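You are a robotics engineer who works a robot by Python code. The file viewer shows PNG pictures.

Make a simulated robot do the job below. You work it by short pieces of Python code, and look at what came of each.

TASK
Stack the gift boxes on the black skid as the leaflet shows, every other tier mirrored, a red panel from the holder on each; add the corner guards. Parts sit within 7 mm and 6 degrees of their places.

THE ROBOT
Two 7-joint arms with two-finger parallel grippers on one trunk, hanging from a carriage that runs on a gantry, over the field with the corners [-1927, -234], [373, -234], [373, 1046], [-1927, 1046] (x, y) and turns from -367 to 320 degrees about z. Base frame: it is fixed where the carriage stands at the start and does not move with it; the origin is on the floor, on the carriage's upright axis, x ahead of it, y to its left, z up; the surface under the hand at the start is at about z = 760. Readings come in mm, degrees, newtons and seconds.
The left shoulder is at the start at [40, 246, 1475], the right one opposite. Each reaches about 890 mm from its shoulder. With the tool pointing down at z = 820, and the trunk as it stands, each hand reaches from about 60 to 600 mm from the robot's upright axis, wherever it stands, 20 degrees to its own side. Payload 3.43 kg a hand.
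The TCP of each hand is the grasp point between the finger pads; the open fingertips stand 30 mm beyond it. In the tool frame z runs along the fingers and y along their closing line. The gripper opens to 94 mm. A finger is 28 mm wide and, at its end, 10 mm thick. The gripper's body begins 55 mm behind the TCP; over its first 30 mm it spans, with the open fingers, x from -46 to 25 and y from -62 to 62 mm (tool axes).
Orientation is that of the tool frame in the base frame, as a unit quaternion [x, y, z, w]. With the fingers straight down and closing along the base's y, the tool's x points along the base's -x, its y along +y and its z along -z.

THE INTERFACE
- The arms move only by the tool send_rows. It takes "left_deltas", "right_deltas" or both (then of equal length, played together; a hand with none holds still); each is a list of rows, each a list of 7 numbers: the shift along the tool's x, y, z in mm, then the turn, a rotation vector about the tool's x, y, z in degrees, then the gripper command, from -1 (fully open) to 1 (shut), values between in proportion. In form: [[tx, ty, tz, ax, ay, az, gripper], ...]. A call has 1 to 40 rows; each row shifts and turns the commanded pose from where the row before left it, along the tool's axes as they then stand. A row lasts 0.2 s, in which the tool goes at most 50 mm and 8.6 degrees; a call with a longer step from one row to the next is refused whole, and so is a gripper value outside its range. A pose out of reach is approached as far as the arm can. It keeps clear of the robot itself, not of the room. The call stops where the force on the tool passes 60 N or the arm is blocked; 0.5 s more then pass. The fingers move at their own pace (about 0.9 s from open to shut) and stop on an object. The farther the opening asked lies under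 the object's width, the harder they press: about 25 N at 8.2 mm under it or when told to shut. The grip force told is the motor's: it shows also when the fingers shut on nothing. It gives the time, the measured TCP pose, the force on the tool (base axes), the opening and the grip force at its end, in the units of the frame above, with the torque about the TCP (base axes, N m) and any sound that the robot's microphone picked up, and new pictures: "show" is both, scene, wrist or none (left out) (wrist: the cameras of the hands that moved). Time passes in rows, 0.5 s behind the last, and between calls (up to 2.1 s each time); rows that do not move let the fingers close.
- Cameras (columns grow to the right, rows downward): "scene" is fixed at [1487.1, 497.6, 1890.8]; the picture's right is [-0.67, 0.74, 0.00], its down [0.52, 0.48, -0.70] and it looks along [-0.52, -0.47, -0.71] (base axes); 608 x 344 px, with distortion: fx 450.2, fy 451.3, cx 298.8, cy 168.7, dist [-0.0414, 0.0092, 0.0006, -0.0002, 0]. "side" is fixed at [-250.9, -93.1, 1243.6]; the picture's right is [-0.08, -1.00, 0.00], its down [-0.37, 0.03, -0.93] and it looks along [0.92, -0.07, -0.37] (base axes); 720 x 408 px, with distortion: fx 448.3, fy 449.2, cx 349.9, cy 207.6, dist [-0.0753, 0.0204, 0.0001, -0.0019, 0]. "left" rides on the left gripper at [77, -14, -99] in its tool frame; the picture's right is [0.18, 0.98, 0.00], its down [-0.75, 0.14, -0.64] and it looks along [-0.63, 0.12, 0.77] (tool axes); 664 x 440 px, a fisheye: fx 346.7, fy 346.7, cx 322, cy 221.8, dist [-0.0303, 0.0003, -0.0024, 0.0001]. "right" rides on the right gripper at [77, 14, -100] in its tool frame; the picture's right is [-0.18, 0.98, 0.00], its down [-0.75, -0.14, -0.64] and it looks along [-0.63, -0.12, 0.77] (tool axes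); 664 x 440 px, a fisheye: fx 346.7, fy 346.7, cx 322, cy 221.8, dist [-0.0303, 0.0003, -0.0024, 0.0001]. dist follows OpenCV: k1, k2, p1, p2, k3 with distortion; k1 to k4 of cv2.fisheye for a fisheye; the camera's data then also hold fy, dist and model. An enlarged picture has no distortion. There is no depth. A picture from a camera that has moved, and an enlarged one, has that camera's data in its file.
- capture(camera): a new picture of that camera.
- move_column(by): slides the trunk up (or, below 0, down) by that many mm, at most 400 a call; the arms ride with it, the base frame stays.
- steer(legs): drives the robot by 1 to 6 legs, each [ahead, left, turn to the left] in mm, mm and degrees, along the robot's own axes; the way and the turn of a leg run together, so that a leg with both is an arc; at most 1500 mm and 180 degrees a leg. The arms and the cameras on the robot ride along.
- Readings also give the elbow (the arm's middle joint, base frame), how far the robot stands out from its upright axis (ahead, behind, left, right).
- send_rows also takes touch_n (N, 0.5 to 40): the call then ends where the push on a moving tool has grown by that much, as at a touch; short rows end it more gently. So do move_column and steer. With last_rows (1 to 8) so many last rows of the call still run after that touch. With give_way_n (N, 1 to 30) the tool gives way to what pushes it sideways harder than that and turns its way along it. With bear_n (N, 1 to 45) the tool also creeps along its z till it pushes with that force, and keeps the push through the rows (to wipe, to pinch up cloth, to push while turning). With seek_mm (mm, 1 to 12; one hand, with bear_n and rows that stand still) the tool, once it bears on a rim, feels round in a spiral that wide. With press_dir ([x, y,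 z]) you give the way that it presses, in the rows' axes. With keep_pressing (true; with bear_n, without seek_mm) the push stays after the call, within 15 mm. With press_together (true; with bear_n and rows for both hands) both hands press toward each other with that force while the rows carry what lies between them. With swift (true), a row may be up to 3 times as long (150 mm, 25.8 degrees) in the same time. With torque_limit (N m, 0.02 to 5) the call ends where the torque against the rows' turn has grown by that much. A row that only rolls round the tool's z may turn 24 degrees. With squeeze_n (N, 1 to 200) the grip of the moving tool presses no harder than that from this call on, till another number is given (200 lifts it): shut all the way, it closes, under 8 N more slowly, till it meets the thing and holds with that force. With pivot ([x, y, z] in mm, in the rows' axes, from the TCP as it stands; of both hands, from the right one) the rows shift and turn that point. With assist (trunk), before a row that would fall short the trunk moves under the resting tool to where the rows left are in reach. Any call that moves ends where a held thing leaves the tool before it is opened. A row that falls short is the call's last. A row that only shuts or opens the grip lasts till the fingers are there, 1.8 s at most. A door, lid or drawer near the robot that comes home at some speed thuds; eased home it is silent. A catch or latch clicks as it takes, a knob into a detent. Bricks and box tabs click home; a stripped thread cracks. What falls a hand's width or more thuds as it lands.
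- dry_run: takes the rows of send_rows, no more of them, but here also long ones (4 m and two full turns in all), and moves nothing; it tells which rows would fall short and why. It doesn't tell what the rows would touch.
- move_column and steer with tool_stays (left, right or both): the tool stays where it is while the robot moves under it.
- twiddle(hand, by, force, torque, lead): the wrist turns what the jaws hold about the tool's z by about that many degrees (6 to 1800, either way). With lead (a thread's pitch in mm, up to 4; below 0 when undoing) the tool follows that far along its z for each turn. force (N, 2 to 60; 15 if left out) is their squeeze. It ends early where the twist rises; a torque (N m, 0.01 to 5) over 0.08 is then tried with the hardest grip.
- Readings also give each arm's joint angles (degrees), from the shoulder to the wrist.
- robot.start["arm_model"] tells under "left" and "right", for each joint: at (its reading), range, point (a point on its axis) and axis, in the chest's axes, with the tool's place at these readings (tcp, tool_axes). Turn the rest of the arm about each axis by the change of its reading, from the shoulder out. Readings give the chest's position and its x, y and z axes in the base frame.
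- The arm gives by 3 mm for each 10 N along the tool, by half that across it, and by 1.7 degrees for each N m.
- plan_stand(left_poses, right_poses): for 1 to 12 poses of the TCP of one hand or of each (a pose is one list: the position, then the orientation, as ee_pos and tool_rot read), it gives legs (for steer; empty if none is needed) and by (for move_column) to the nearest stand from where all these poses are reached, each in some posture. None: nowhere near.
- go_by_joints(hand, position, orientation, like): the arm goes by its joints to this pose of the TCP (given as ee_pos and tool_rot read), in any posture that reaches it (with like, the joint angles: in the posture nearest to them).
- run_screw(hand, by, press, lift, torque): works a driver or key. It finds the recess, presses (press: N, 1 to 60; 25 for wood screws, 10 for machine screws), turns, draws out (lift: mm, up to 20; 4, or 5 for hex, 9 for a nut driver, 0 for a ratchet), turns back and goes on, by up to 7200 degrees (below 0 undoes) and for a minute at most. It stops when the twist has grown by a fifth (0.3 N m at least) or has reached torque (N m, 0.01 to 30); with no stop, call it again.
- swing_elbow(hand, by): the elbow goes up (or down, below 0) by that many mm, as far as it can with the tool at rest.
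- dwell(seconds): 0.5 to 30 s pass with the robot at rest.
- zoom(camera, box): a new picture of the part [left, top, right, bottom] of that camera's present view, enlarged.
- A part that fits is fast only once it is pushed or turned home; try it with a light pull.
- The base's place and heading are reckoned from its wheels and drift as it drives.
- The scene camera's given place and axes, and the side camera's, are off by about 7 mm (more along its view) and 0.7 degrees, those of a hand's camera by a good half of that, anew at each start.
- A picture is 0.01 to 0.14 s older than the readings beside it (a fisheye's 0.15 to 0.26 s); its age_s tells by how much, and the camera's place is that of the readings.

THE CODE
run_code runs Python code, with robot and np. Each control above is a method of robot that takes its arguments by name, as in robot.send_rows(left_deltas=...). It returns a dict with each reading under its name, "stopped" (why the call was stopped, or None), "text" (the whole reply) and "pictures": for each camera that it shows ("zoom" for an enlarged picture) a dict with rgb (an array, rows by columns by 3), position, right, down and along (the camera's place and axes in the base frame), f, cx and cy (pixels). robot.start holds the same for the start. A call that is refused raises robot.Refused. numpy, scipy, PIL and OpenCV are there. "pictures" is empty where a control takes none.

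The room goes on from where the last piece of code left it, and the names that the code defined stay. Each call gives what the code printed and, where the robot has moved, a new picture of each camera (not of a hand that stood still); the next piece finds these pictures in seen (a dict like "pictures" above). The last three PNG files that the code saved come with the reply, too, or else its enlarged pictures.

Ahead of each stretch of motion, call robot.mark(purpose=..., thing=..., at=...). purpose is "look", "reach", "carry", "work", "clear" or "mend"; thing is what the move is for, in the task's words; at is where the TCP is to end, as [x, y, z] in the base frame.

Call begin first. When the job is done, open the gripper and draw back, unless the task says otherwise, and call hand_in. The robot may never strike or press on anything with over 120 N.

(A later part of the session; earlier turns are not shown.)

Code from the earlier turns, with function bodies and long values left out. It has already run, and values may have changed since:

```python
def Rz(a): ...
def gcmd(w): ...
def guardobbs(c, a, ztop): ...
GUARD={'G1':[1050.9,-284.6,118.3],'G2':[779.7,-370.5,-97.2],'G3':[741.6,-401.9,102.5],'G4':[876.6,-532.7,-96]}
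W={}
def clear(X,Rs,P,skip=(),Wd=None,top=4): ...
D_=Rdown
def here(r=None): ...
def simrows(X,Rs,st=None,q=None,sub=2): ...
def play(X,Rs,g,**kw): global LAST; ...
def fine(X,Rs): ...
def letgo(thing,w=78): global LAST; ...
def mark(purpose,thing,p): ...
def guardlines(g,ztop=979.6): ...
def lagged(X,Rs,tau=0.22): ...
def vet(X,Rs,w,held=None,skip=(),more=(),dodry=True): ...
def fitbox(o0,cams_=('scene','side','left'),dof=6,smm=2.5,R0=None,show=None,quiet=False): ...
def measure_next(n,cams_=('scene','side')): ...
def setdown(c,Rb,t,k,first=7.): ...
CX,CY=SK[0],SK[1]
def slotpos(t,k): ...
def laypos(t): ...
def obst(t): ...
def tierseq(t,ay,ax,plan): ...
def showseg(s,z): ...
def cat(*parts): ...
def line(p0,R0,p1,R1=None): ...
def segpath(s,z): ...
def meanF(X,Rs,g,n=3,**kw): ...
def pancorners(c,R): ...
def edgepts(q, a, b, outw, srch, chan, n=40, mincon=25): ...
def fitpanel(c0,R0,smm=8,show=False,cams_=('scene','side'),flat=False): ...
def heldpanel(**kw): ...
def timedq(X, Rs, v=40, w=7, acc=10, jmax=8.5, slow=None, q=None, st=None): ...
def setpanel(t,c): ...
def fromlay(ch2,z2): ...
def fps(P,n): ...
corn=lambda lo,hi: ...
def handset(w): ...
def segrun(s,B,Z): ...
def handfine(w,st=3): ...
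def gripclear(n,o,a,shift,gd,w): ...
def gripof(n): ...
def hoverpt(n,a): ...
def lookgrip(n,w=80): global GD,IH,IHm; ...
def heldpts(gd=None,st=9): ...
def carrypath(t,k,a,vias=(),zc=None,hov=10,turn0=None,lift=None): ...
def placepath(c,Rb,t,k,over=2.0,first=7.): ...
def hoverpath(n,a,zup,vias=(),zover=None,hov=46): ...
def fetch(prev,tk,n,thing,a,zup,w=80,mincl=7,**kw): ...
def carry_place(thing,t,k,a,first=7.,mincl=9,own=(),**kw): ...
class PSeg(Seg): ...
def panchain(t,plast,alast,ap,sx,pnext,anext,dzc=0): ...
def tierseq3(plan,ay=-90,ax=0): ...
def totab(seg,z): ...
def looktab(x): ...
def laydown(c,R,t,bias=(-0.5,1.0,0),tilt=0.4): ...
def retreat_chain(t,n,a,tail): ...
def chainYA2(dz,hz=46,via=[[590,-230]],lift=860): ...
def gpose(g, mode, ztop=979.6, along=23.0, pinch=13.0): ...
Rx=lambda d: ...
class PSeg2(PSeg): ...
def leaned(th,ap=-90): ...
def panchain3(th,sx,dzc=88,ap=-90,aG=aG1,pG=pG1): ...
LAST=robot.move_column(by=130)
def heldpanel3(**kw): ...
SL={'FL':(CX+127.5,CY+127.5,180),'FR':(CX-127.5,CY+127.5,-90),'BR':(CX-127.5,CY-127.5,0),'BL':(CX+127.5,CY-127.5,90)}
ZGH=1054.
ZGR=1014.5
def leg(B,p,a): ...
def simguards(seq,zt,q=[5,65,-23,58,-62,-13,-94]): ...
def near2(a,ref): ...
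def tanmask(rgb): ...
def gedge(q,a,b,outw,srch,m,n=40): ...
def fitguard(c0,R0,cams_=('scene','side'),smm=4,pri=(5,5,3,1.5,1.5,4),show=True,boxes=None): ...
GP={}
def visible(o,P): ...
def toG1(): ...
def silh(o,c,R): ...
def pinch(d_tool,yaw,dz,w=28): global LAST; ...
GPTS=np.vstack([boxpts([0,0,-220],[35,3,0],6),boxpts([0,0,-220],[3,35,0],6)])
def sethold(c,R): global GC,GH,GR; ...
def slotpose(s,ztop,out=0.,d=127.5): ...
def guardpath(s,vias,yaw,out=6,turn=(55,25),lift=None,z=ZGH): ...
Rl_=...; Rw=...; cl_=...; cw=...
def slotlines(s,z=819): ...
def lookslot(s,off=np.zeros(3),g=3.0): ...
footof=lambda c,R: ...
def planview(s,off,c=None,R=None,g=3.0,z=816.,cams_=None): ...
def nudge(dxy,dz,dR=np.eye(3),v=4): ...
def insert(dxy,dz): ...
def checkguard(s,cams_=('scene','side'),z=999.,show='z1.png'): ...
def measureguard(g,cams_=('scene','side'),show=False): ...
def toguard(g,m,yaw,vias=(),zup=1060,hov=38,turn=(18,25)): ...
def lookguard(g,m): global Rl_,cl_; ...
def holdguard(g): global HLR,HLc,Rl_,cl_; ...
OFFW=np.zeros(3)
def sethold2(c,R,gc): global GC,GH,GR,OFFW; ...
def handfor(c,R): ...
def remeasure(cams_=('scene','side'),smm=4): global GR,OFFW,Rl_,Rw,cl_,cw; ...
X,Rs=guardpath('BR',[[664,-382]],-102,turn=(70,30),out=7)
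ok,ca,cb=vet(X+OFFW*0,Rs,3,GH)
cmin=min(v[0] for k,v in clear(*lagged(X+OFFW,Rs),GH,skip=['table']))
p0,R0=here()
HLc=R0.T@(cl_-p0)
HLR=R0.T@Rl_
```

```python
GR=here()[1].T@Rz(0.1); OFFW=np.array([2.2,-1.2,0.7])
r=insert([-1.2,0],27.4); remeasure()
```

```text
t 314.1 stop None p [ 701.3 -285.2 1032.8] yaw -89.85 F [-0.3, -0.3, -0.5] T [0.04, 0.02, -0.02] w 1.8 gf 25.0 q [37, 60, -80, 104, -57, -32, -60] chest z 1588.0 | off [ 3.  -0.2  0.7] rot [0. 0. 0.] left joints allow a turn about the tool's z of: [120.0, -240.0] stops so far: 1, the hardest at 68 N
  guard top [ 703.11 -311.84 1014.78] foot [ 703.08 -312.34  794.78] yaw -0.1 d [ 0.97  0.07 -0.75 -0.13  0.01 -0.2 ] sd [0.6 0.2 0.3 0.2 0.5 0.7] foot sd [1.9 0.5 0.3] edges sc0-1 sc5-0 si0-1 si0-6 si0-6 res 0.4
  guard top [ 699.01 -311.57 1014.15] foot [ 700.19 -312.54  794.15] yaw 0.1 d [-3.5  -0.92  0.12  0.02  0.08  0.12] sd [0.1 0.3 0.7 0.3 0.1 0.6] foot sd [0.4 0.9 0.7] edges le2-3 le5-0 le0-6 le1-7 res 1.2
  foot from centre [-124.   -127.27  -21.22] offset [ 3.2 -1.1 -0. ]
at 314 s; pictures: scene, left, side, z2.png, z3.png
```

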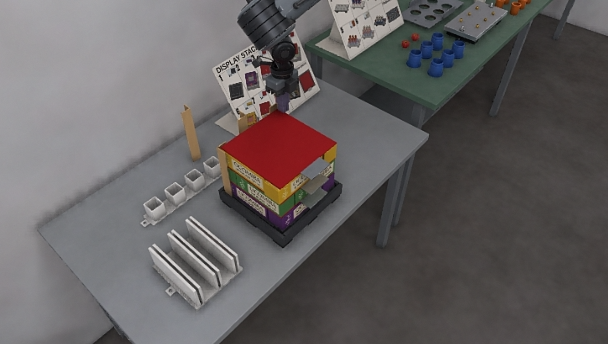

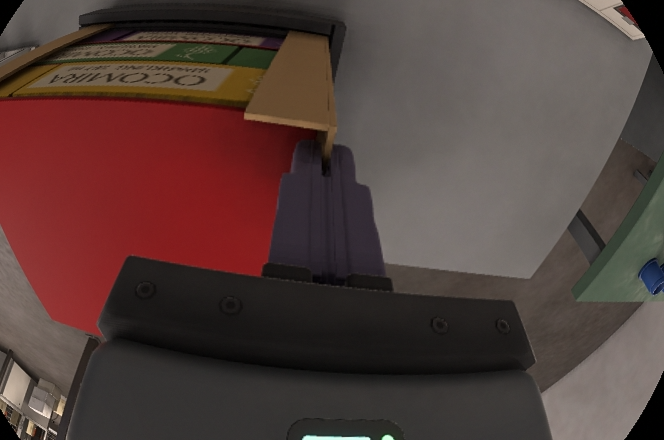

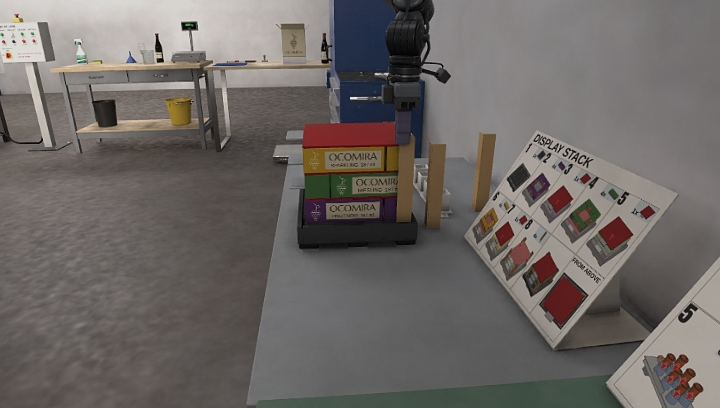

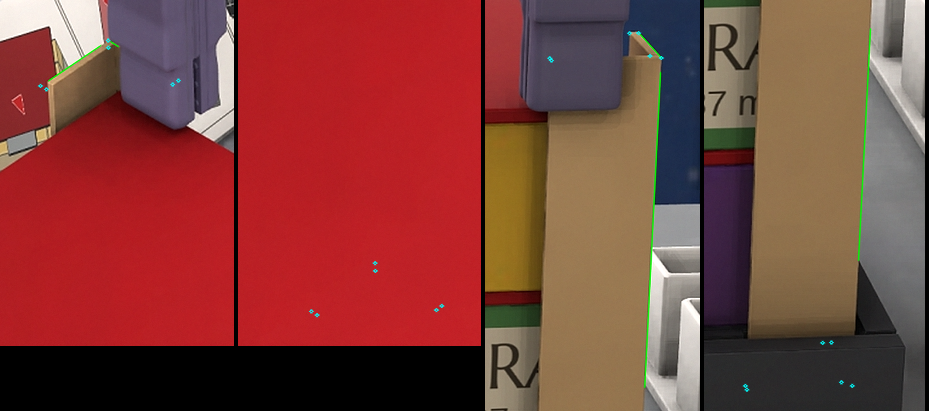

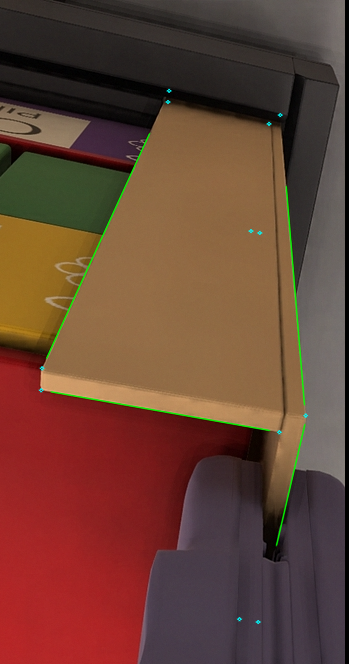

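```python
letgo('corner guard',28)
checkguard('BR')
measureguard('G2',show='z2.png')
X,Rs=toguard('G2','C',84,zup=1056); pg,a=gpose(GUARD['G2'],'C'); ph,ah=gpose(SL['FR'],'C',ZGH); pr,_=gpose(SL['FR'],'C',ZGR); print(pg,a,ph,ah)
tail=[(pg,D_(a)),(pg+[0,0,74],D_(a)),([665,-375,1071],D_(0)),([660,-200,1071],D_(0)),([680,-40,1071],D_(0)),(ph,D_(ah)),(pr,D_(ah))]
vet(X,Rs,28,more=tail)
print(simrows(np.vstack([X,[t[0] for t in tail]]),np.concatenate([Rs,[t[1] for t in tail]]))[1])
```

```text
t 314.8 stop None p [ 700.9 -285.4 1032.6] yaw -89.85 F [0.4, -0.3, 0.6] T [-0.03, -0.01, 0.03] w 28.3 gf 0.0 q [37, 60, -80, 104, -57, -32, -60] chest z 1588.0 left joints allow a turn about the tool's z of: [120.0, -240.0] stops so far: 1, the hardest at 68 N
  guard top [ 695.42 -311.09  995.18] foot [ 716.2  -314.41  776.19] yaw -2.7 d [-5.46  0.18 -3.82 -0.74 -5.44 -2.77] sd [0.7 0.2 0.2 0.4 1.7 1.2] foot sd [6.7 1.6 0.7] edges sc0-1 sc5-0 si0-1 si3-4 si0-6 si4-10 si0-6 res 5.4
BR top [-131.7 -126.   995.2] foot [-110.9 -129.3  776.2] lean 5.49 yaw -2.7
  guard top [ 779.   -370.35  978.75] foot [ 778.91 -370.25  758.75] yaw -95.6 d [-0.04  0.06 -0.45  0.03  0.02 -0.05] sd [0.1 0.1 0.1 0.  0.1 0.2] foot sd [0.2 0.1 0.1] edges sc0-1 sc3-4 sc0-6 sc2-8 sc4-10 si2-3 si3-4 si1-7 si5-11 si6-7 si11-6 si1-7 si5-11 res 2.4
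[ 801.74 -374.11  996.6 ] -5.649258452811267 [ 722.58  -59.07 1071.  ] 0
17 rows end [37, 58, -67, 82, -62, -21, 5] err 0.0 cam 162 mar J5:20 J2min 58 jstep 6 links P2:166
 hand [('P2', 3.7, '0.00'), ('T22', 8.8, '0.00'), ('gBR', 11.5, '0.00'), ('G2', 26.5, '0.98')]
  every row is in reach
end [4, 80, -83, 124, -15, -43, 6] err 0.0 cam 136 mar J5:9 J2min 48 jstep 50 links P2:142
at 315 s; pictures: scene, left, side, z1.png, z2.png
```

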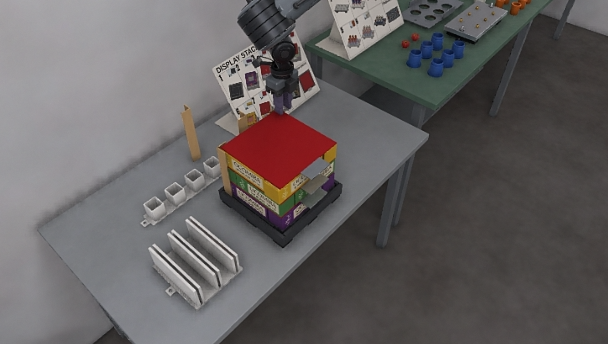

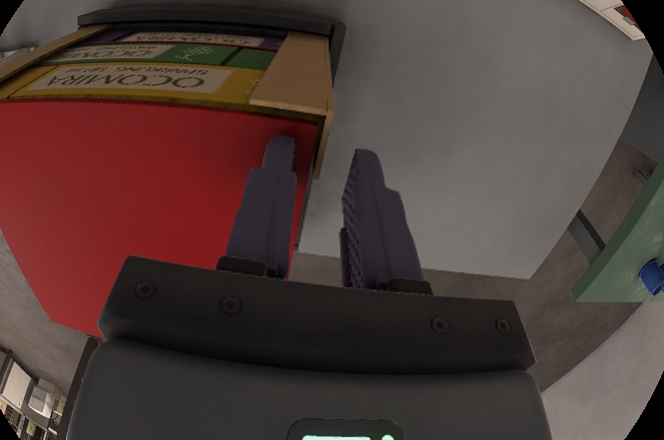

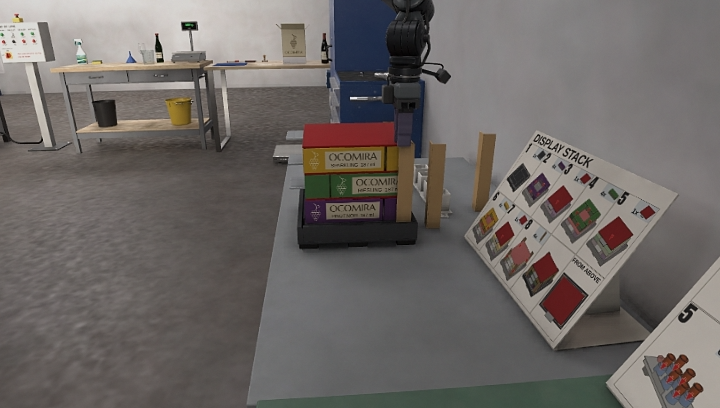

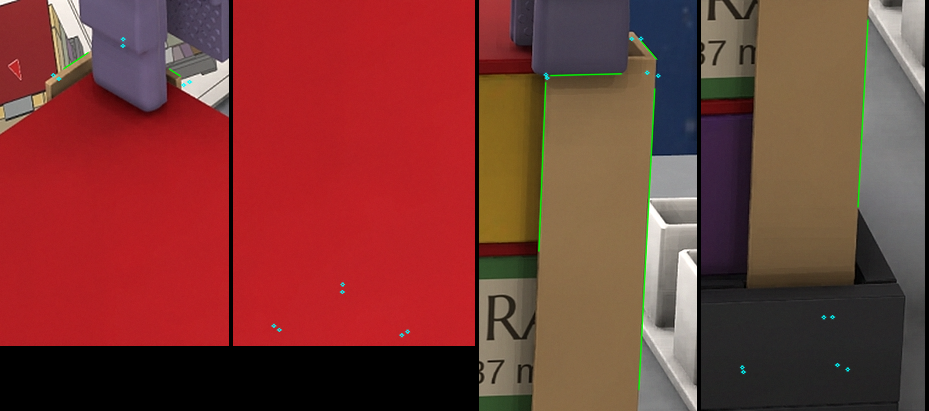

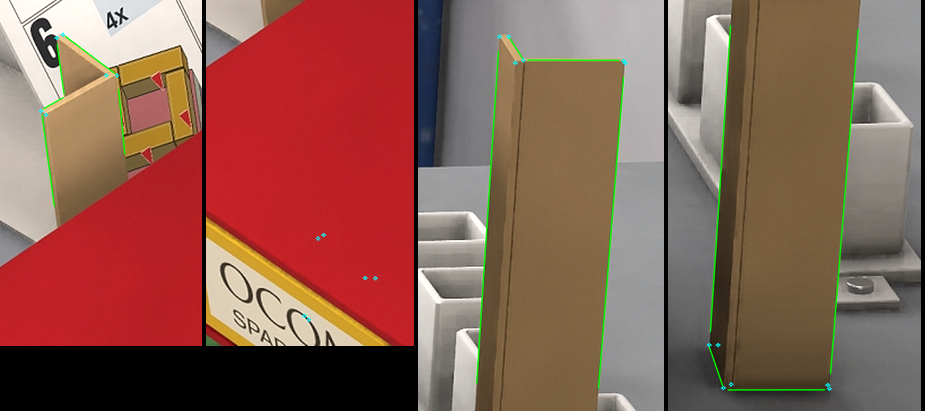

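```python
cS,RS=slotpose('BR',999.5,d=126.2); W['gBR']=guardobbs(cS[:2],0,999.5)
ok,ca,_=vet(X,Rs,28)
mark('reach','corner guard',pg); r=play(X,Rs,gcmd(28)); checkguard('BR',show='z3.png'); e=lookguard('G2','C')
```

```text
17 rows end [37, 58, -67, 82, -62, -21, 5] err 0.0 cam 162 mar J5:20 J2min 58 jstep 6 links gBR:165
 hand [('P2', 3.7, '0.00'), ('T22', 8.8, '0.00'), ('gBR', 9.5, '0.00'), ('G2', 26.5, '0.98')]
  every row is in reach
t 318.6 stop None p [ 800.7 -373.7 1035.7] yaw -5.40 F [0.1, 0.5, -0.3] T [-0.01, 0.0, -0.01] w 28.3 gf 0.1 q [38, 58, -68, 82, -62, -21, 6] chest z 1585.5 | off [-1.01  0.41  1.1 ] rot [0.01 0.11 0.25] left joints allow a turn about the tool's z of: [190.0, -180.0] stops so far: 1, the hardest at 68 N
  guard top [ 700.96 -311.63  999.3 ] foot [ 702.45 -311.92  779.3 ] yaw 0.6 d [ 0.08 -0.36  0.3  -0.08 -0.39  0.6 ] sd [0.4 0.2 0.2 0.2 0.7 0.7] foot sd [2.9 0.6 0.2] edges sc0-1 sc5-0 si0-1 si3-4 si0-6 si4-10 si0-6 si4-10 res 1.5
BR top [-126.1 -126.6  999.3] foot [-124.6 -126.9  779.3] lean 0.4 yaw 0.6
  guard top [ 772.82 -370.16  976.58] foot [ 773.62 -369.93  756.58] yaw -95.6 d [-6.18  0.19 -0.17  0.03 -0.23  0.08] sd [0.8 0.2 1.3 0.1 0.1 0.3] foot sd [0.4 0.2 1.3] edges le0-1 le3-4 le8-9 le11-6 le0-6 le2-8 le4-10 res 1.0
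  guard top [ 772.64 -370.17  976.24] foot [ 773.61 -369.92  756.25] yaw -95.6 d [-0.18 -0.01 -0.34  0.01 -0.04 -0.05] sd [0.9 0.2 1.4 0.1 0.1 0.3] foot sd [0.5 0.2 1.4] edges le0-1 le3-4 le8-9 le11-6 le0-6 le2-8 le4-10 res 0.5
  corner in hand [-28.18  -0.88  59.52] world-hand [ 6.4 -0.2  2.5]
at 319 s; pictures: scene, left, side, z3.png, z1.png, z2.png
```

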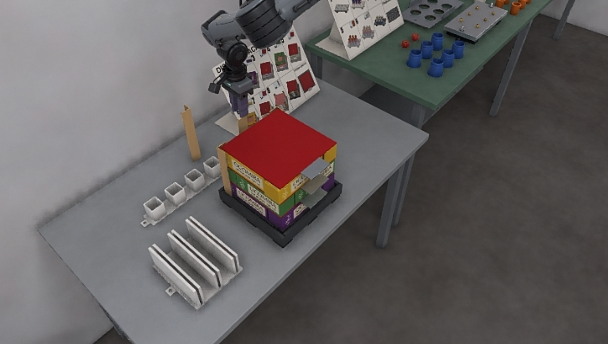

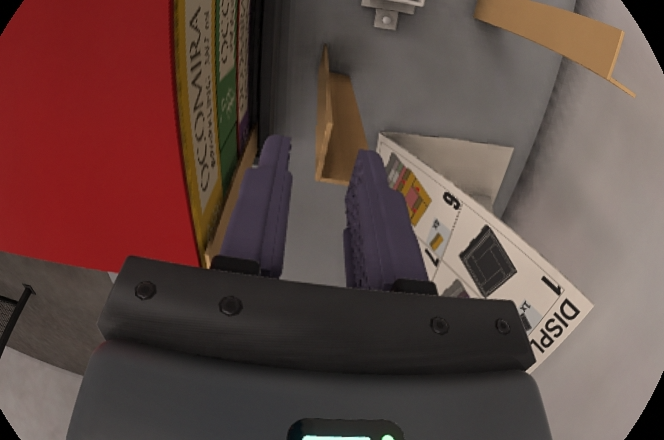

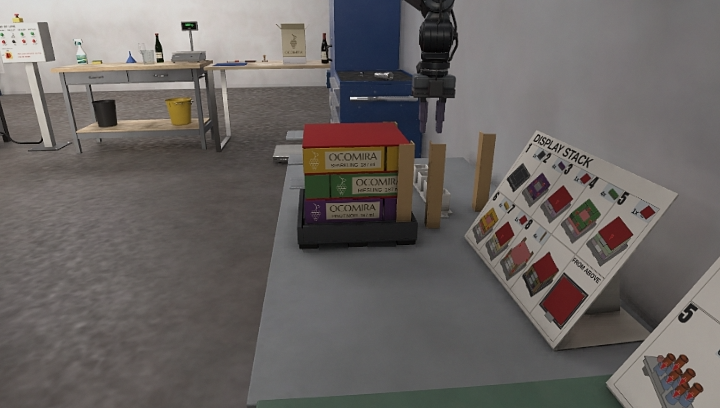

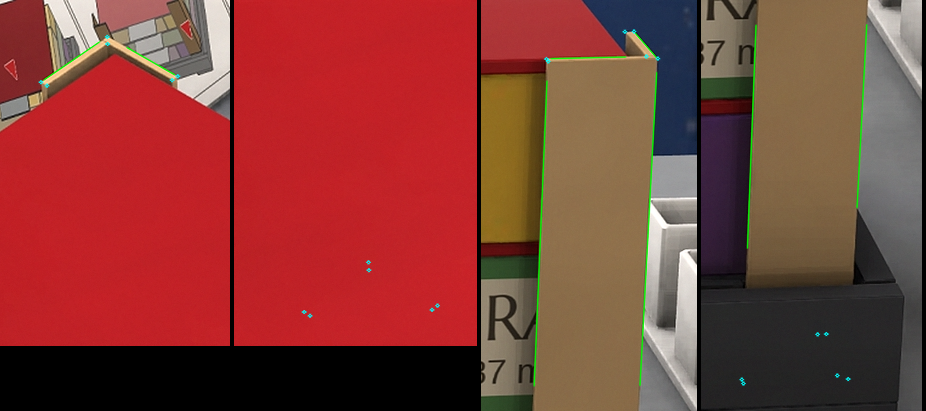

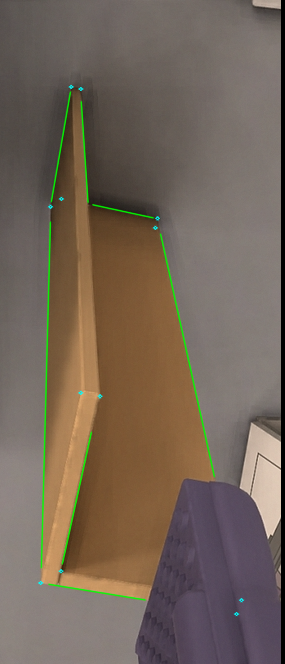

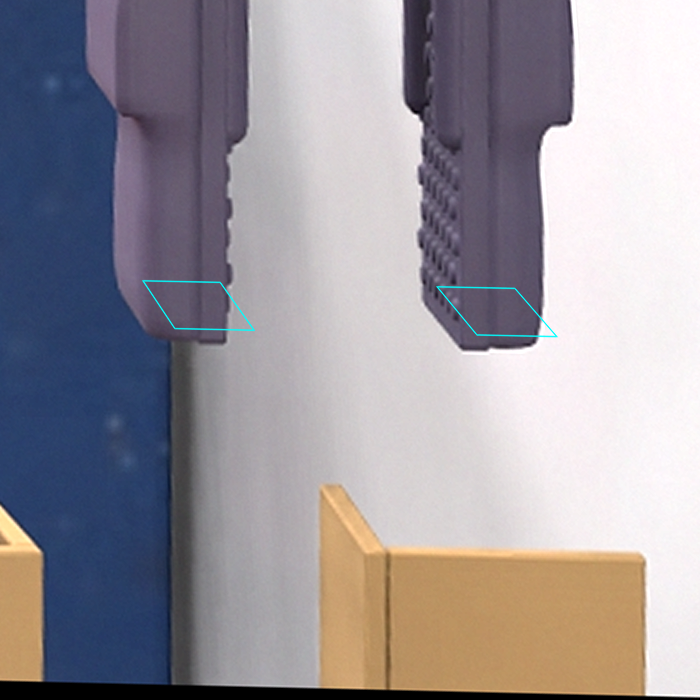

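```python
ok=pinch([-3.7,1.6],-5.6,36.7)
if ok and 1<LAST['left_width']<3.5:
    holdguard('G2'); p0,R0=here(); c=p0+R0@GC; R=R0@GR; sethold2(c,R,[-23,-1.5,18])
    for vias in ([[668,-372],[668,-40]],[[660,-375],[660,-30]]):
        X,Rs=guardpath('FR',vias,5,out=7); vet(X,Rs,3,GH); print(clear(*lagged(X+OFFW,Rs),GH,skip=['table'],top=8))
```

```text
t 320.6 stop None p [ 796.6 -375.2  997.7] yaw -5.40 F [-0.2, -0.4, -0.1] T [0.01, -0.01, 0.01] w 28.3 gf 0.0 q [36, 54, -70, 76, -57, -21, 2] chest z 1585.5 | off [-0.27 -0.25 -1.3 ] rot [0.12 0.11 0.2 ] left joints allow a turn about the tool's z of: [190.0, -360.0] stops so far: 1, the hardest at 68 N
t 321.4 stop None p [ 796.6 -375.3  997.6] yaw -5.40 F [-0.6, -0.2, 0.4] T [-0.02, 0.01, 0.04] w 2.0 gf 25.0 q [36, 54, -70, 76, -57, -21, 2] chest z 1585.5 left joints allow a turn about the tool's z of: [190.0, -360.0] stops so far: 1, the hardest at 68 N
  guard top [ 773.84 -369.56  975.31] foot [ 774.14 -370.25  755.31] yaw -95.8 d [ 1.2   0.61 -0.93 -0.25  0.17 -0.17] sd [1.1 0.3 2.6 0.1 0.2 0.4] foot sd [0.8 0.2 2.6] edges le3-4 le8-9 le11-6 le0-6 le2-8 le4-10 res 0.5
  hand cam: corner [-23.19  -3.57  22.34] axis [-0. -0. -1.]
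  guard top [ 779.05 -368.55  979.14] foot [ 777.32 -369.52  759.15] yaw -95.9 d [ 0.05  1.8   0.39 -0.28  0.43 -0.22] sd [0.2 0.2 0.2 0.1 0.2 0.3] foot sd [0.6 0.2 0.2] edges sc0-6 sc4-10 si2-3 si3-4 si1-7 si5-11 si6-7 si11-6 si1-7 si5-11 res 4.8
  guard in hand [-18.1   -5.07  18.5 ] axis [ 0.01 -0.01 -1.  ]
  hand offset [ 5.2  3.1 -0.5]
25 rows end [6, 85, -84, 133, -18, -47, 11] err 0.0 cam 136 mar J4:10 J2min 53 jstep 8 links P2:144
 hand [('P2', 43.6, '0.99'), ('gBR', 44.4, 'lag0.37'), ('T21', 48.6, '0.99'), ('T22', 49.9, '0.00')]
 held [('T01', 7.3, '0.99'), ('T21', 8.1, '0.99'), ('P2', 8.2, '0.99'), ('P1', 8.9, '0.99'), ('P0', 9.9, '0.99'), ('T10', 10.1, '0.99')]
  every row is in reach
[('gBR', (9.3, 54)), ('T01', (10.5, 144)), ('P2', (10.9, 144)), ('T21', (11.2, 144)), ('T10', (12.0, 144)), ('P1', (12.0, 144)), ('P0', (12.2, 144)), ('T22', (15.9, 55))]
25 rows end [7, 85, -85, 133, -18, -47, 11] err 0.0 cam 134 mar J4:9 J2min 52 jstep 9 links P2:144
 hand [('P2', 43.6, '0.99'), ('gBR', 46.9, 'lag0.37'), ('T21', 48.6, '0.99'), ('T22', 49.9, '0.00')]
 held [('T01', 7.3, '0.99'), ('T21', 8.1, '0.99'), ('P2', 8.2, '0.99'), ('P1', 8.9, '0.99'), ('P0', 9.9, '0.99'), ('T10', 10.1, '0.99')]
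  every row is in reach
[('T01', (10.5, 144)), ('P2', (10.9, 144)), ('T21', (11.2, 144)), ('T10', (12.0, 144)), ('P1', (12.1, 144)), ('P0', (12.2, 144)), ('gBR', (17.4, 55)), ('skid', (17.9, 54))]
at 321 s; pictures: scene, left, side, z2.png, z1.png
```

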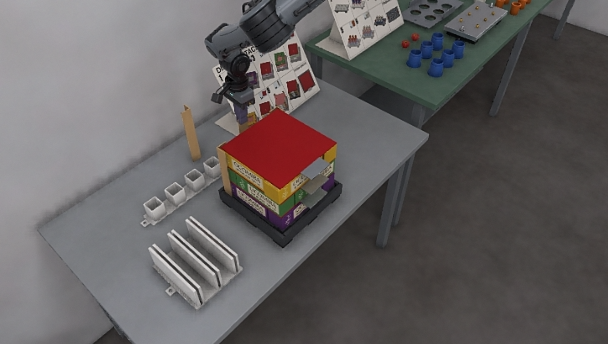

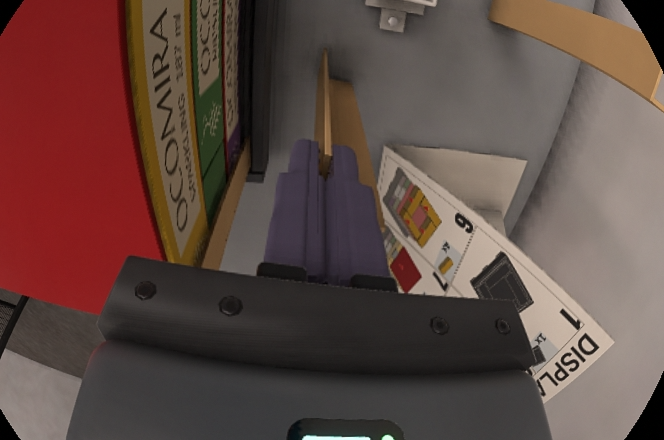

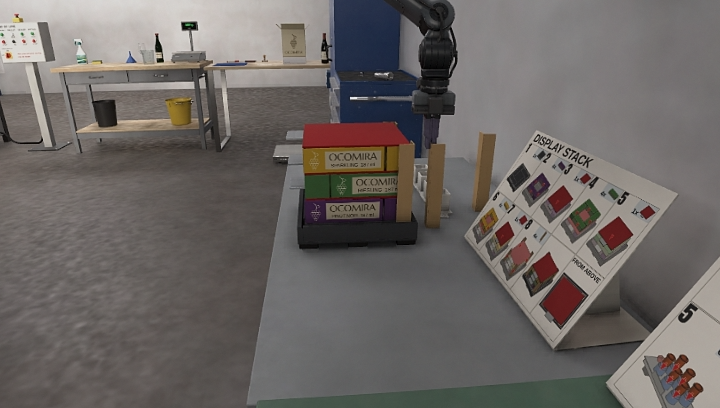

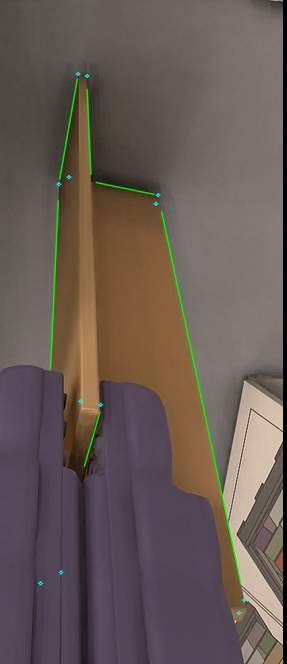

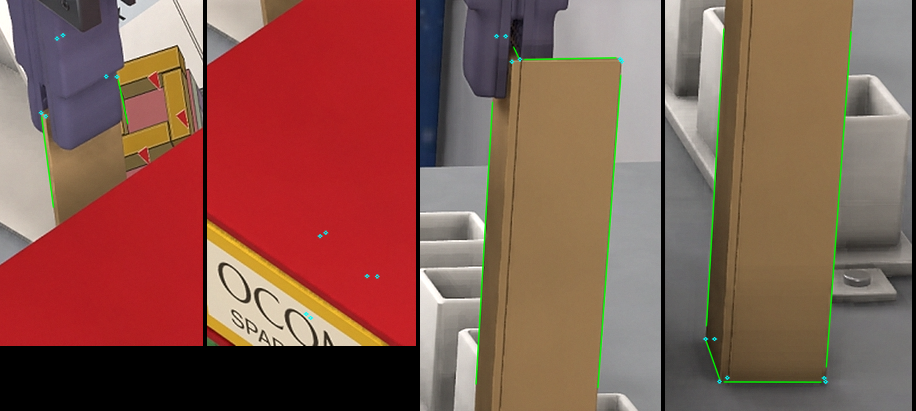

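```python
sethold2(np.array([779.0,-368.8,979.0]),Rx(-0.25)@Rz(-95.8),[-23,-1.5,18]); OFFW=np.array([3,2.5,-0.3])
X,Rs=guardpath('FR',[[640,-392],[648,-28]],5,out=7); ok,ca,cb=vet(X,Rs,3,GH); cl=clear(*lagged(X+OFFW,Rs),GH,skip=['table'],top=10); print(cl)
if ok and min(v[0] for k,v in cl)>8 and dict(cl).get('gBR',(99,))[0]>25:
    mark('carry','corner guard',handfor(*slotpose('FR',ZGR))[0]); r=play(X,Rs,1.0); remeasure(smm=6); planview('FR',footof(cw,Rw)-footof(cl_,Rl_),cw,Rw,cams_=('left','side'))
```

```text
hand offset [ 5.2  2.8 -0.6]
28 rows end [7, 85, -85, 132, -17, -46, 10] err 0.0 cam 133 mar J5:9 J2min 48 jstep 8 links P2:144
 hand [('P2', 43.2, '0.99'), ('T21', 48.2, '0.99'), ('T22', 49.9, '0.00'), ('gBR', 57.3, '0.00')]
 held [('T01', 7.9, '0.99'), ('T21', 8.6, '0.99'), ('P2', 8.8, '0.99'), ('P1', 9.5, '0.99'), ('P0', 10.5, '0.99'), ('T10', 10.7, '0.99')]
  every row is in reach
[('T01', (10.5, 159)), ('P2', (10.9, 159)), ('T21', (11.2, 159)), ('T10', (12.0, 159)), ('P1', (12.1, 159)), ('P0', (12.2, 159)), ('skid', (18.0, 134)), ('T20', (39.3, 159)), ('T00', (40.5, 159)), ('gBR', (40.6, 61))]
t 327.3 stop None p [ 714.2  -52.7 1071.6] yaw 0.10 F [0.5, 0.6, -1.1] T [0.03, 0.0, 0.02] w 2.0 gf 25.0 q [5, 85, -84, 132, -16, -46, 9] chest z 1587.4 | off [ 1.57  1.8  -0.63] rot [-0.13 -0.25 -0.3 ] left joints allow a turn about the tool's z of: [180.0, -160.0] stops so far: 1, the hardest at 68 N
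  guard top [ 696.13  -48.8  1053.38] foot [695.76 -48.46 833.38] yaw -89.5 d [ 1.89 -0.12  0.12  0.22  0.35  0.81] sd [0.4 0.1 0.3 0.1 0.2 0.3] foot sd [0.4 0.2 0.3] edges sc0-6 sc2-8 sc4-10 sc11-6 sc0-6 sc4-10 si2-3 si5-0 si0-6 si2-8 si6-7 si0-6 si2-8 res 2.1
  guard top [ 689.51  -49.08 1049.74] foot [690.5  -48.34 829.75] yaw -89.9 d [-1.54  0.02  0.52  0.24  0.07  0.41] sd [0.9 0.3 1.7 0.1 0.2 0.3] foot sd [0.6 0.2 1.7] edges le3-4 le8-9 le11-6 le0-6 le2-8 le4-10 res 0.5
  foot from centre [-131.32  136.61   17.38] offset [ 4.9  2.4 -0.2]
at 327 s; pictures: scene, left, side, z2.png, z3.png, z1.png
```

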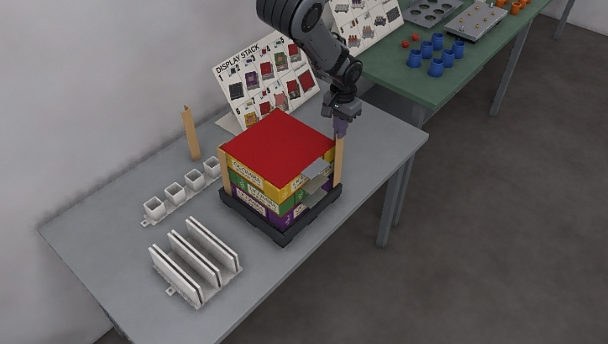

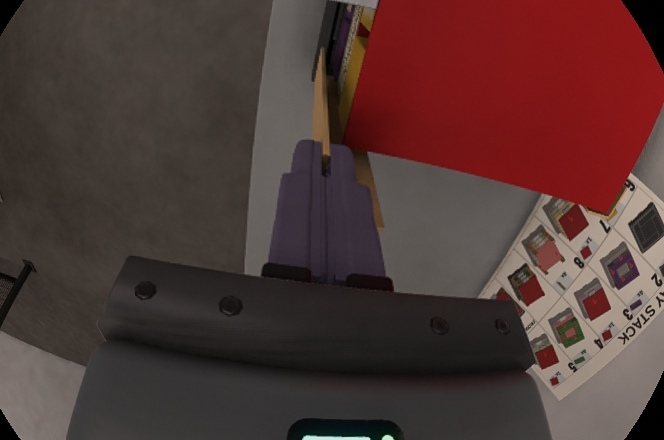

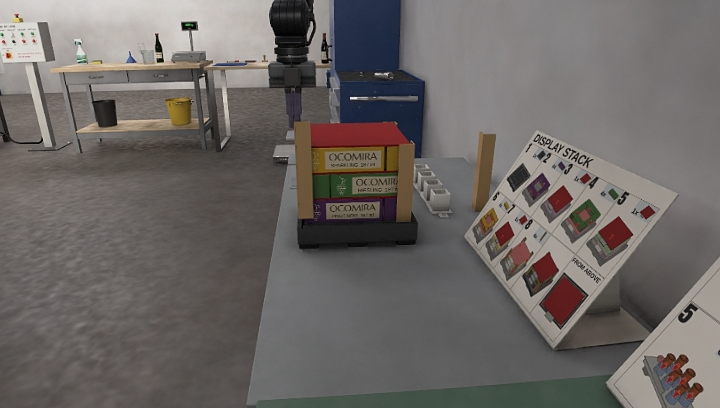

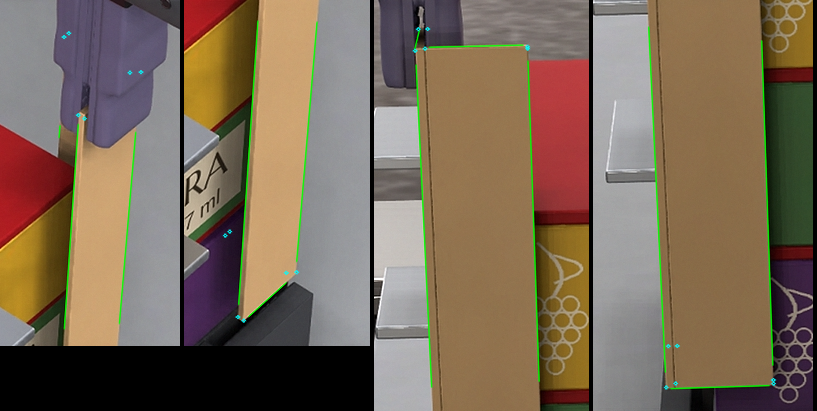

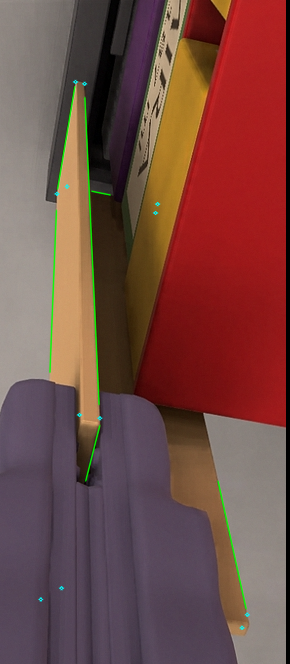

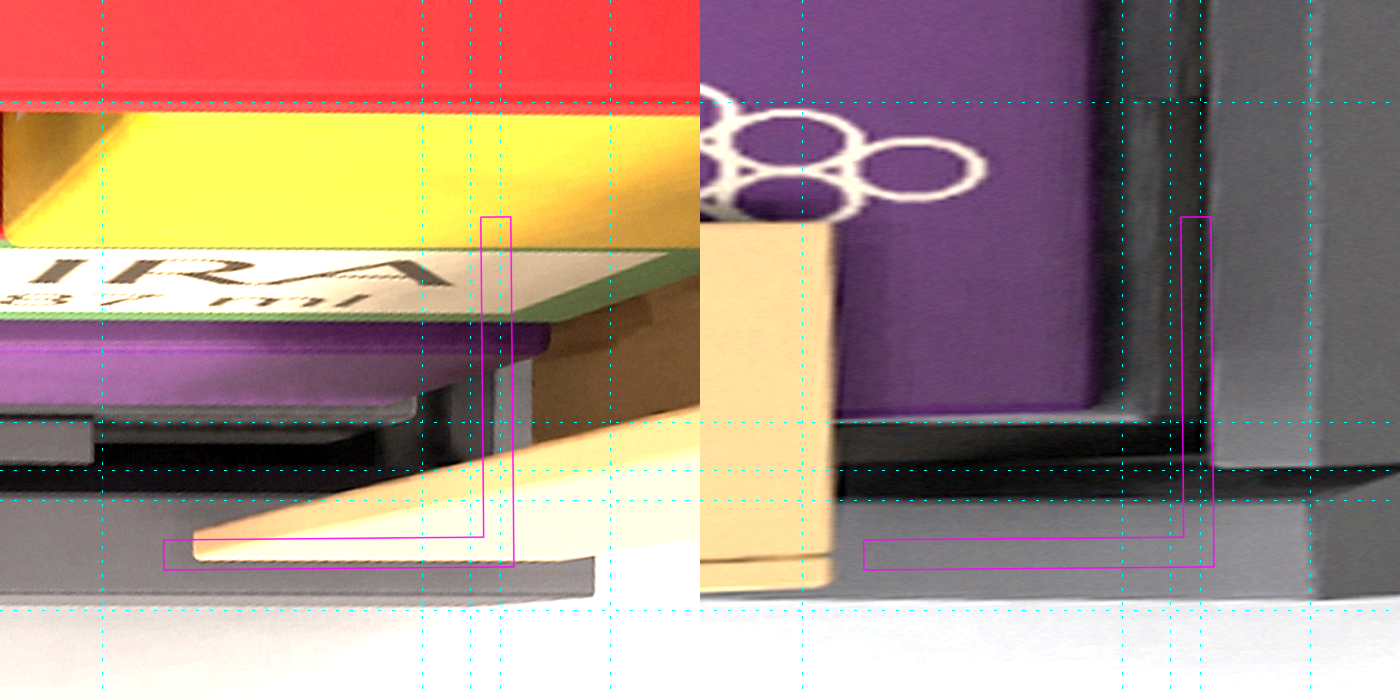

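```python
p0,R0=here(); HLc=R0.T@(cl_-p0); HLR=R0.T@Rl_
r=nudge([4.4,-9.5],11.5,v=5); remeasure(); planview('FR',footof(cw,Rw)-footof(cl_,Rl_),cw,Rw,cams_=('left','scene'))
```

```text
t 328.8 stop None p [ 718.1  -63.5 1061.4] yaw 0.10 F [0.6, 0.4, -0.1] T [0.03, -0.02, 0.0] w 2.0 gf 25.2 q [6, 84, -83, 129, -19, -44, 10] chest z 1587.4 | off [-0.5 -1.3  1.3] rot [-0.  0. -0.] left joints allow a turn about the tool's z of: [180.0, -160.0] stops so far: 1, the hardest at 68 N
  guard top [ 700.2   -58.88 1042.45] foot [699.58 -58.42 822.45] yaw -89.3 d [ 0.18  0.73 -0.74  0.03  0.07  0.24] sd [0.4 0.1 0.3 0.1 0.2 0.3] foot sd [0.4 0.2 0.3] edges sc0-6 sc4-10 sc11-6 sc0-6 sc4-10 si2-3 si5-0 si0-6 si1-7 si6-7 si0-6 si1-7 res 2.0
  guard top [ 694.39  -61.   1039.63] foot [695.21 -60.23 819.63] yaw -89.9 d [ 0.98 -1.12  0.09  0.01  0.04  0.02] sd [0.9 0.4 1.8 0.1 0.4 0.3] foot sd [1.3 0.2 1.8] edges le3-4 le11-6 le0-6 le2-8 le4-10 res 0.4
  foot from centre [-127.5   126.65    6.45] offset [ 5.1  3.1 -0.9]
at 329 s; pictures: scene, left, side, z2.png, z3.png, z1.png
```

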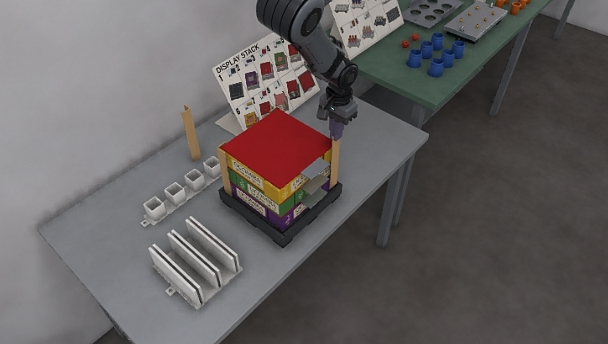

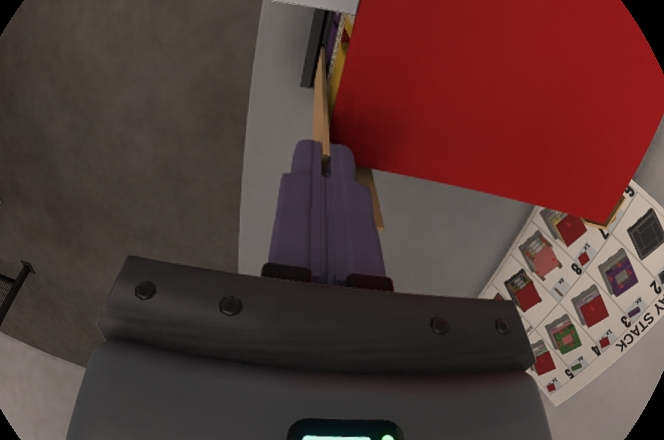

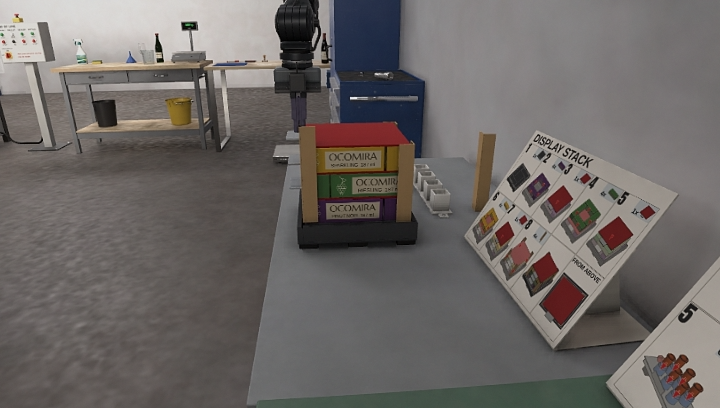

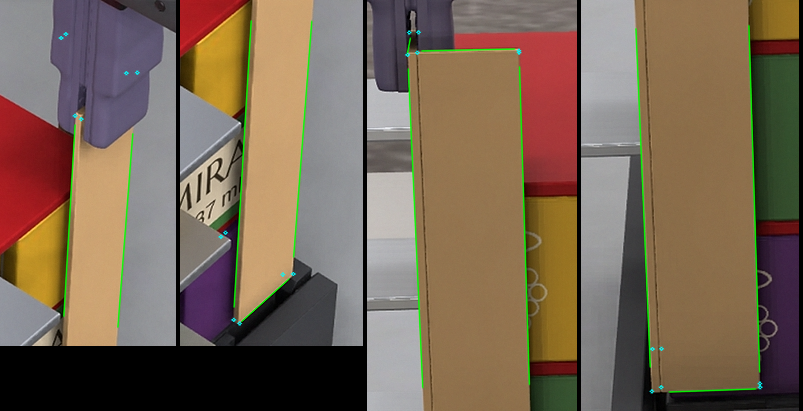

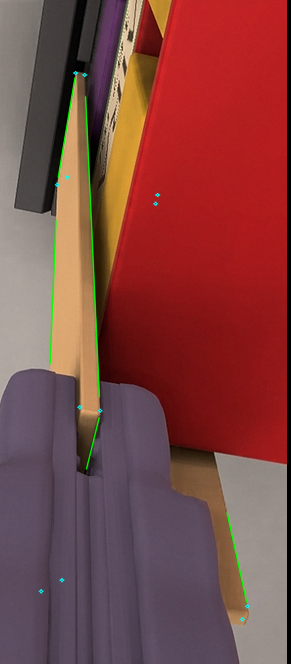

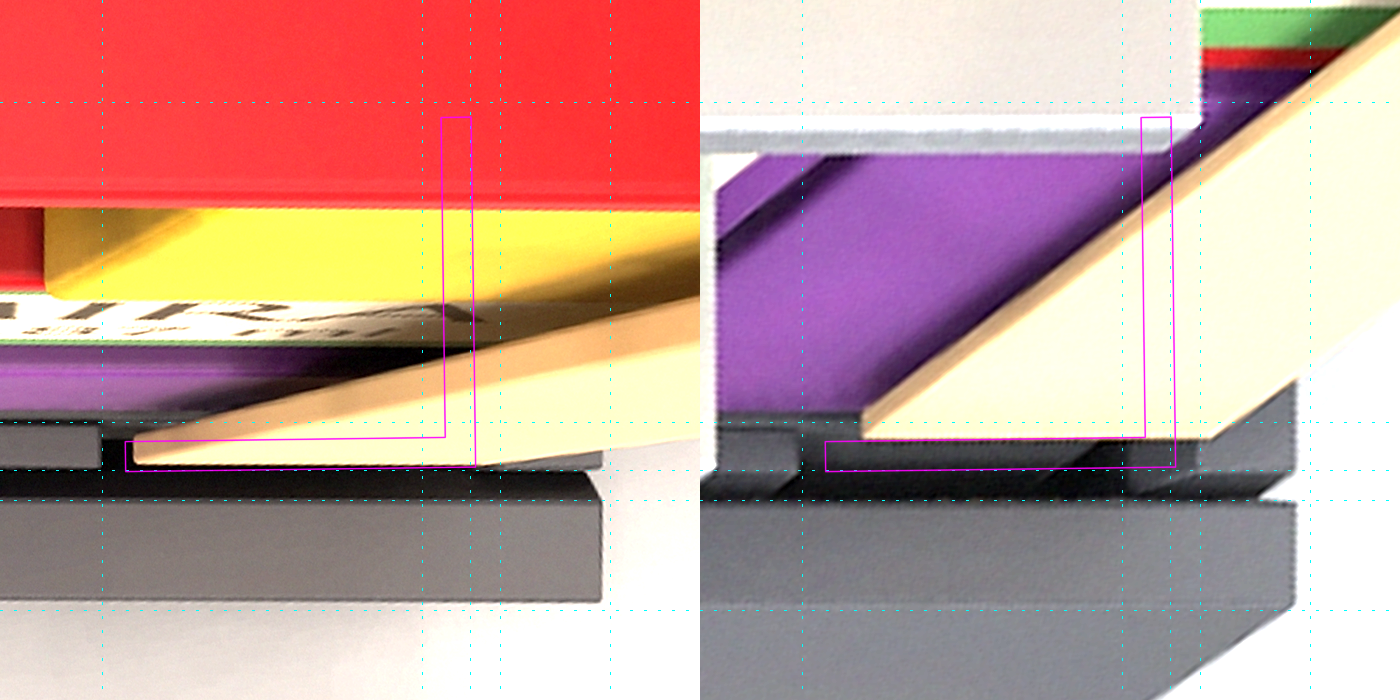

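```python
r=insert([0.4,0.3],25.8); remeasure()
if r['stopped'] is None and footof(cw,Rw)[2]<800 and np.abs(r['left_ft_force']).max()<3:
    letgo('corner guard',28); checkguard('FR')
```

```text
t 330.2 stop stopped in row 5 (left hand): the force on the tool changed by as much as was asked; the commanded pose now lies on the row's line, as far along as the tool got p [ 719.6  -61.2 1056.2] yaw 0.10 F [0.5, -0.2, 1.0] T [-0.08, 0.0, -0.02] w 2.0 gf 25.4 q [5, 83, -83, 128, -18, -44, 9] chest z 1587.4 | off [ 1.1  2.  20.6] rot [ 0.   -0.11 -0.  ] left joints allow a turn about the tool's z of: [180.0, -160.0] stops so far: 1, the hardest at 68 N stopped in row 5 (left hand): the force on the tool changed by as much as was asked; the commanded pose now lies on the row's line, as far along as the tool got
  guard top [ 701.85  -57.49 1037.22] foot [702.35 -57.01 817.22] yaw -89.2 d [ 0.11 -0.91  0.02  0.01 -0.18  0.07] sd [0.4 0.1 0.2 0.1 0.2 0.4] foot sd [0.4 0.2 0.2] edges sc0-6 sc4-10 sc0-6 sc4-10 si2-3 si5-0 si0-6 si1-7 si0-6 si1-7 res 2.2
  guard top [ 695.73  -58.14 1034.37] foot [697.26 -57.67 814.37] yaw -89.7 d [ 0.78 -0.56  0.07 -0.07 -0.03  0.17] sd [1.  0.4 1.8 0.1 0.5 0.3] foot sd [1.9 0.5 1.8] edges le3-4 le0-6 le2-8 le4-10 res 0.3
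  foot from centre [-124.72  128.06    1.22] offset [ 5.2  2.2 -0.9]
at 330 s; pictures: scene, left, side, z2.png, z3.png
```

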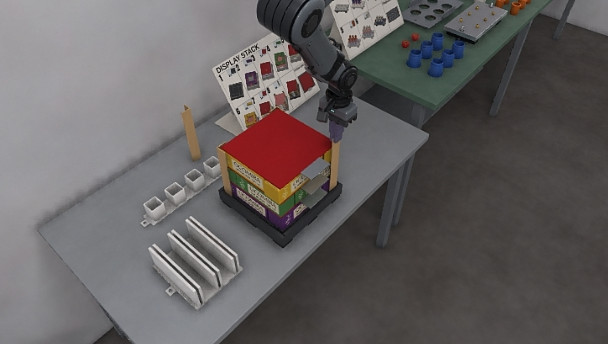

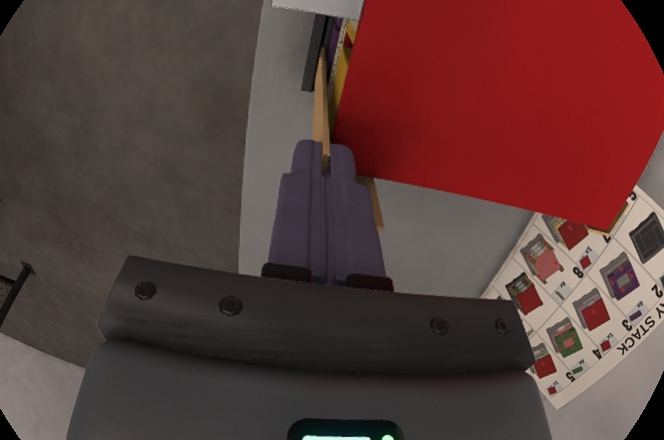

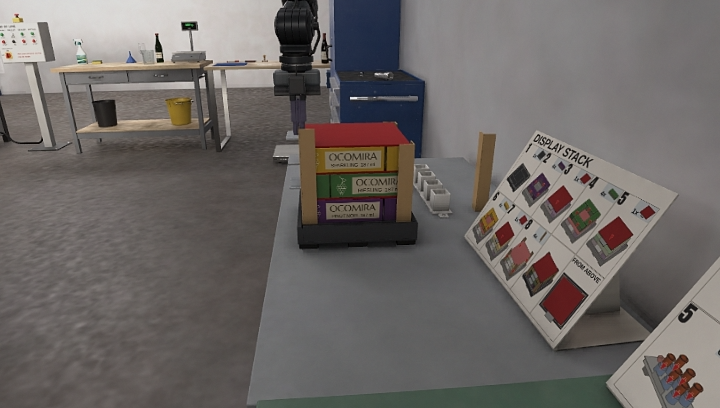

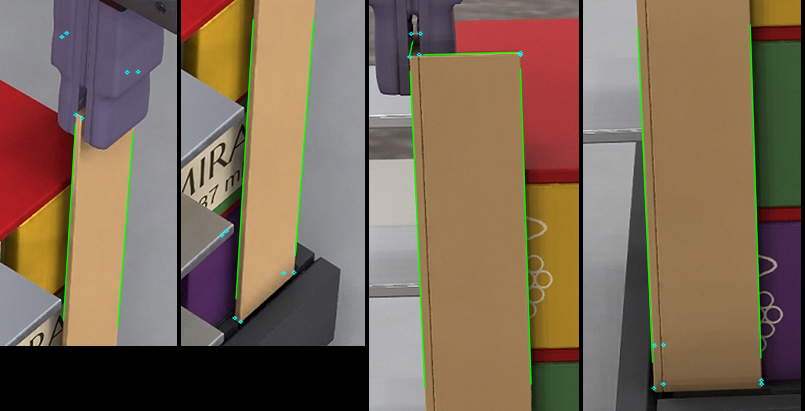

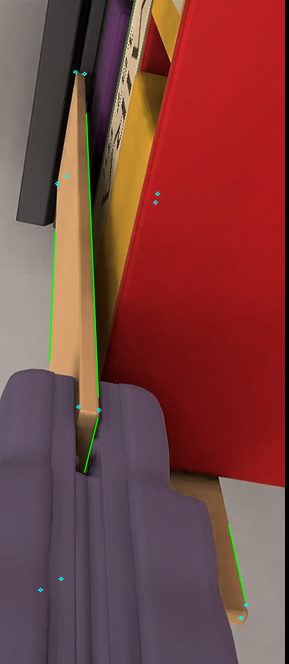

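```python
mark('mend','corner guard',handfor(*slotpose('FR',1016.5))[0])
p0,R0=here(); d=np.array([-3.2,-0.6,0])
X=np.array([p0,p0+d*0.35+[0,0,1.0],p0+d*0.8+[0,0,1.3],p0+d+[0,0,0.8],p0+d+[0,0,-0.7]]+[p0+d-[0,0,z] for z in(2.7,5,8,11,14,17,19.3,20.6)]); Rs=np.array([R0]*len(X))
r=play(X,Rs,1.0,touch_n=4); remeasure()
if r['stopped'] is None and footof(cw,Rw)[2]<800 and np.abs(r['left_ft_force']).max()<3:
    letgo('corner guard',28); checkguard('FR')
```

```text
t 331.9 stop stopped in row 6 (left hand): the force on the tool changed by as much as was asked; the commanded pose now lies on the row's line, as far along as the tool got p [ 716.   -65.5 1055.6] yaw 0.10 F [0.8, 0.2, 0.8] T [0.01, 0.0, 0.04] w 2.0 gf 25.0 q [6, 83, -82, 128, -19, -45, 10] chest z 1587.4 | off [-0.4 -3.7 20. ] rot [-0.    0.11  0.  ] left joints allow a turn about the tool's z of: [180.0, -160.0] stops so far: 1, the hardest at 68 N stopped in row 6 (left hand): the force on the tool changed by as much as was asked; the commanded pose now lies on the row's line, as far along as the tool got
  guard top [ 697.6   -60.33 1037.26] foot [698.16 -59.78 817.26] yaw -89.2 d [-0.61  1.46  0.59  0.02 -0.13  0.02] sd [0.4 0.2 0.2 0.1 0.2 0.4] foot sd [0.4 0.2 0.2] edges sc0-6 sc4-10 sc0-6 sc4-10 si2-3 si5-0 si0-6 si1-7 si0-6 si1-7 res 1.1
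  guard top [ 691.19  -60.62 1033.89] foot [692.25 -60.09 813.9 ] yaw -89.6 d [-0.11  1.26  0.15 -0.06 -0.02  0.24] sd [1.  0.4 1.8 0.1 0.5 0.4] foot sd [1.8 0.5 1.8] edges le3-4 le0-6 le2-8 le4-10 res 0.4
  foot from centre [-128.91  125.29    1.26] offset [ 4.6  3.7 -0.3]
at 332 s; pictures: scene, left, side, z2.png, z3.png
```

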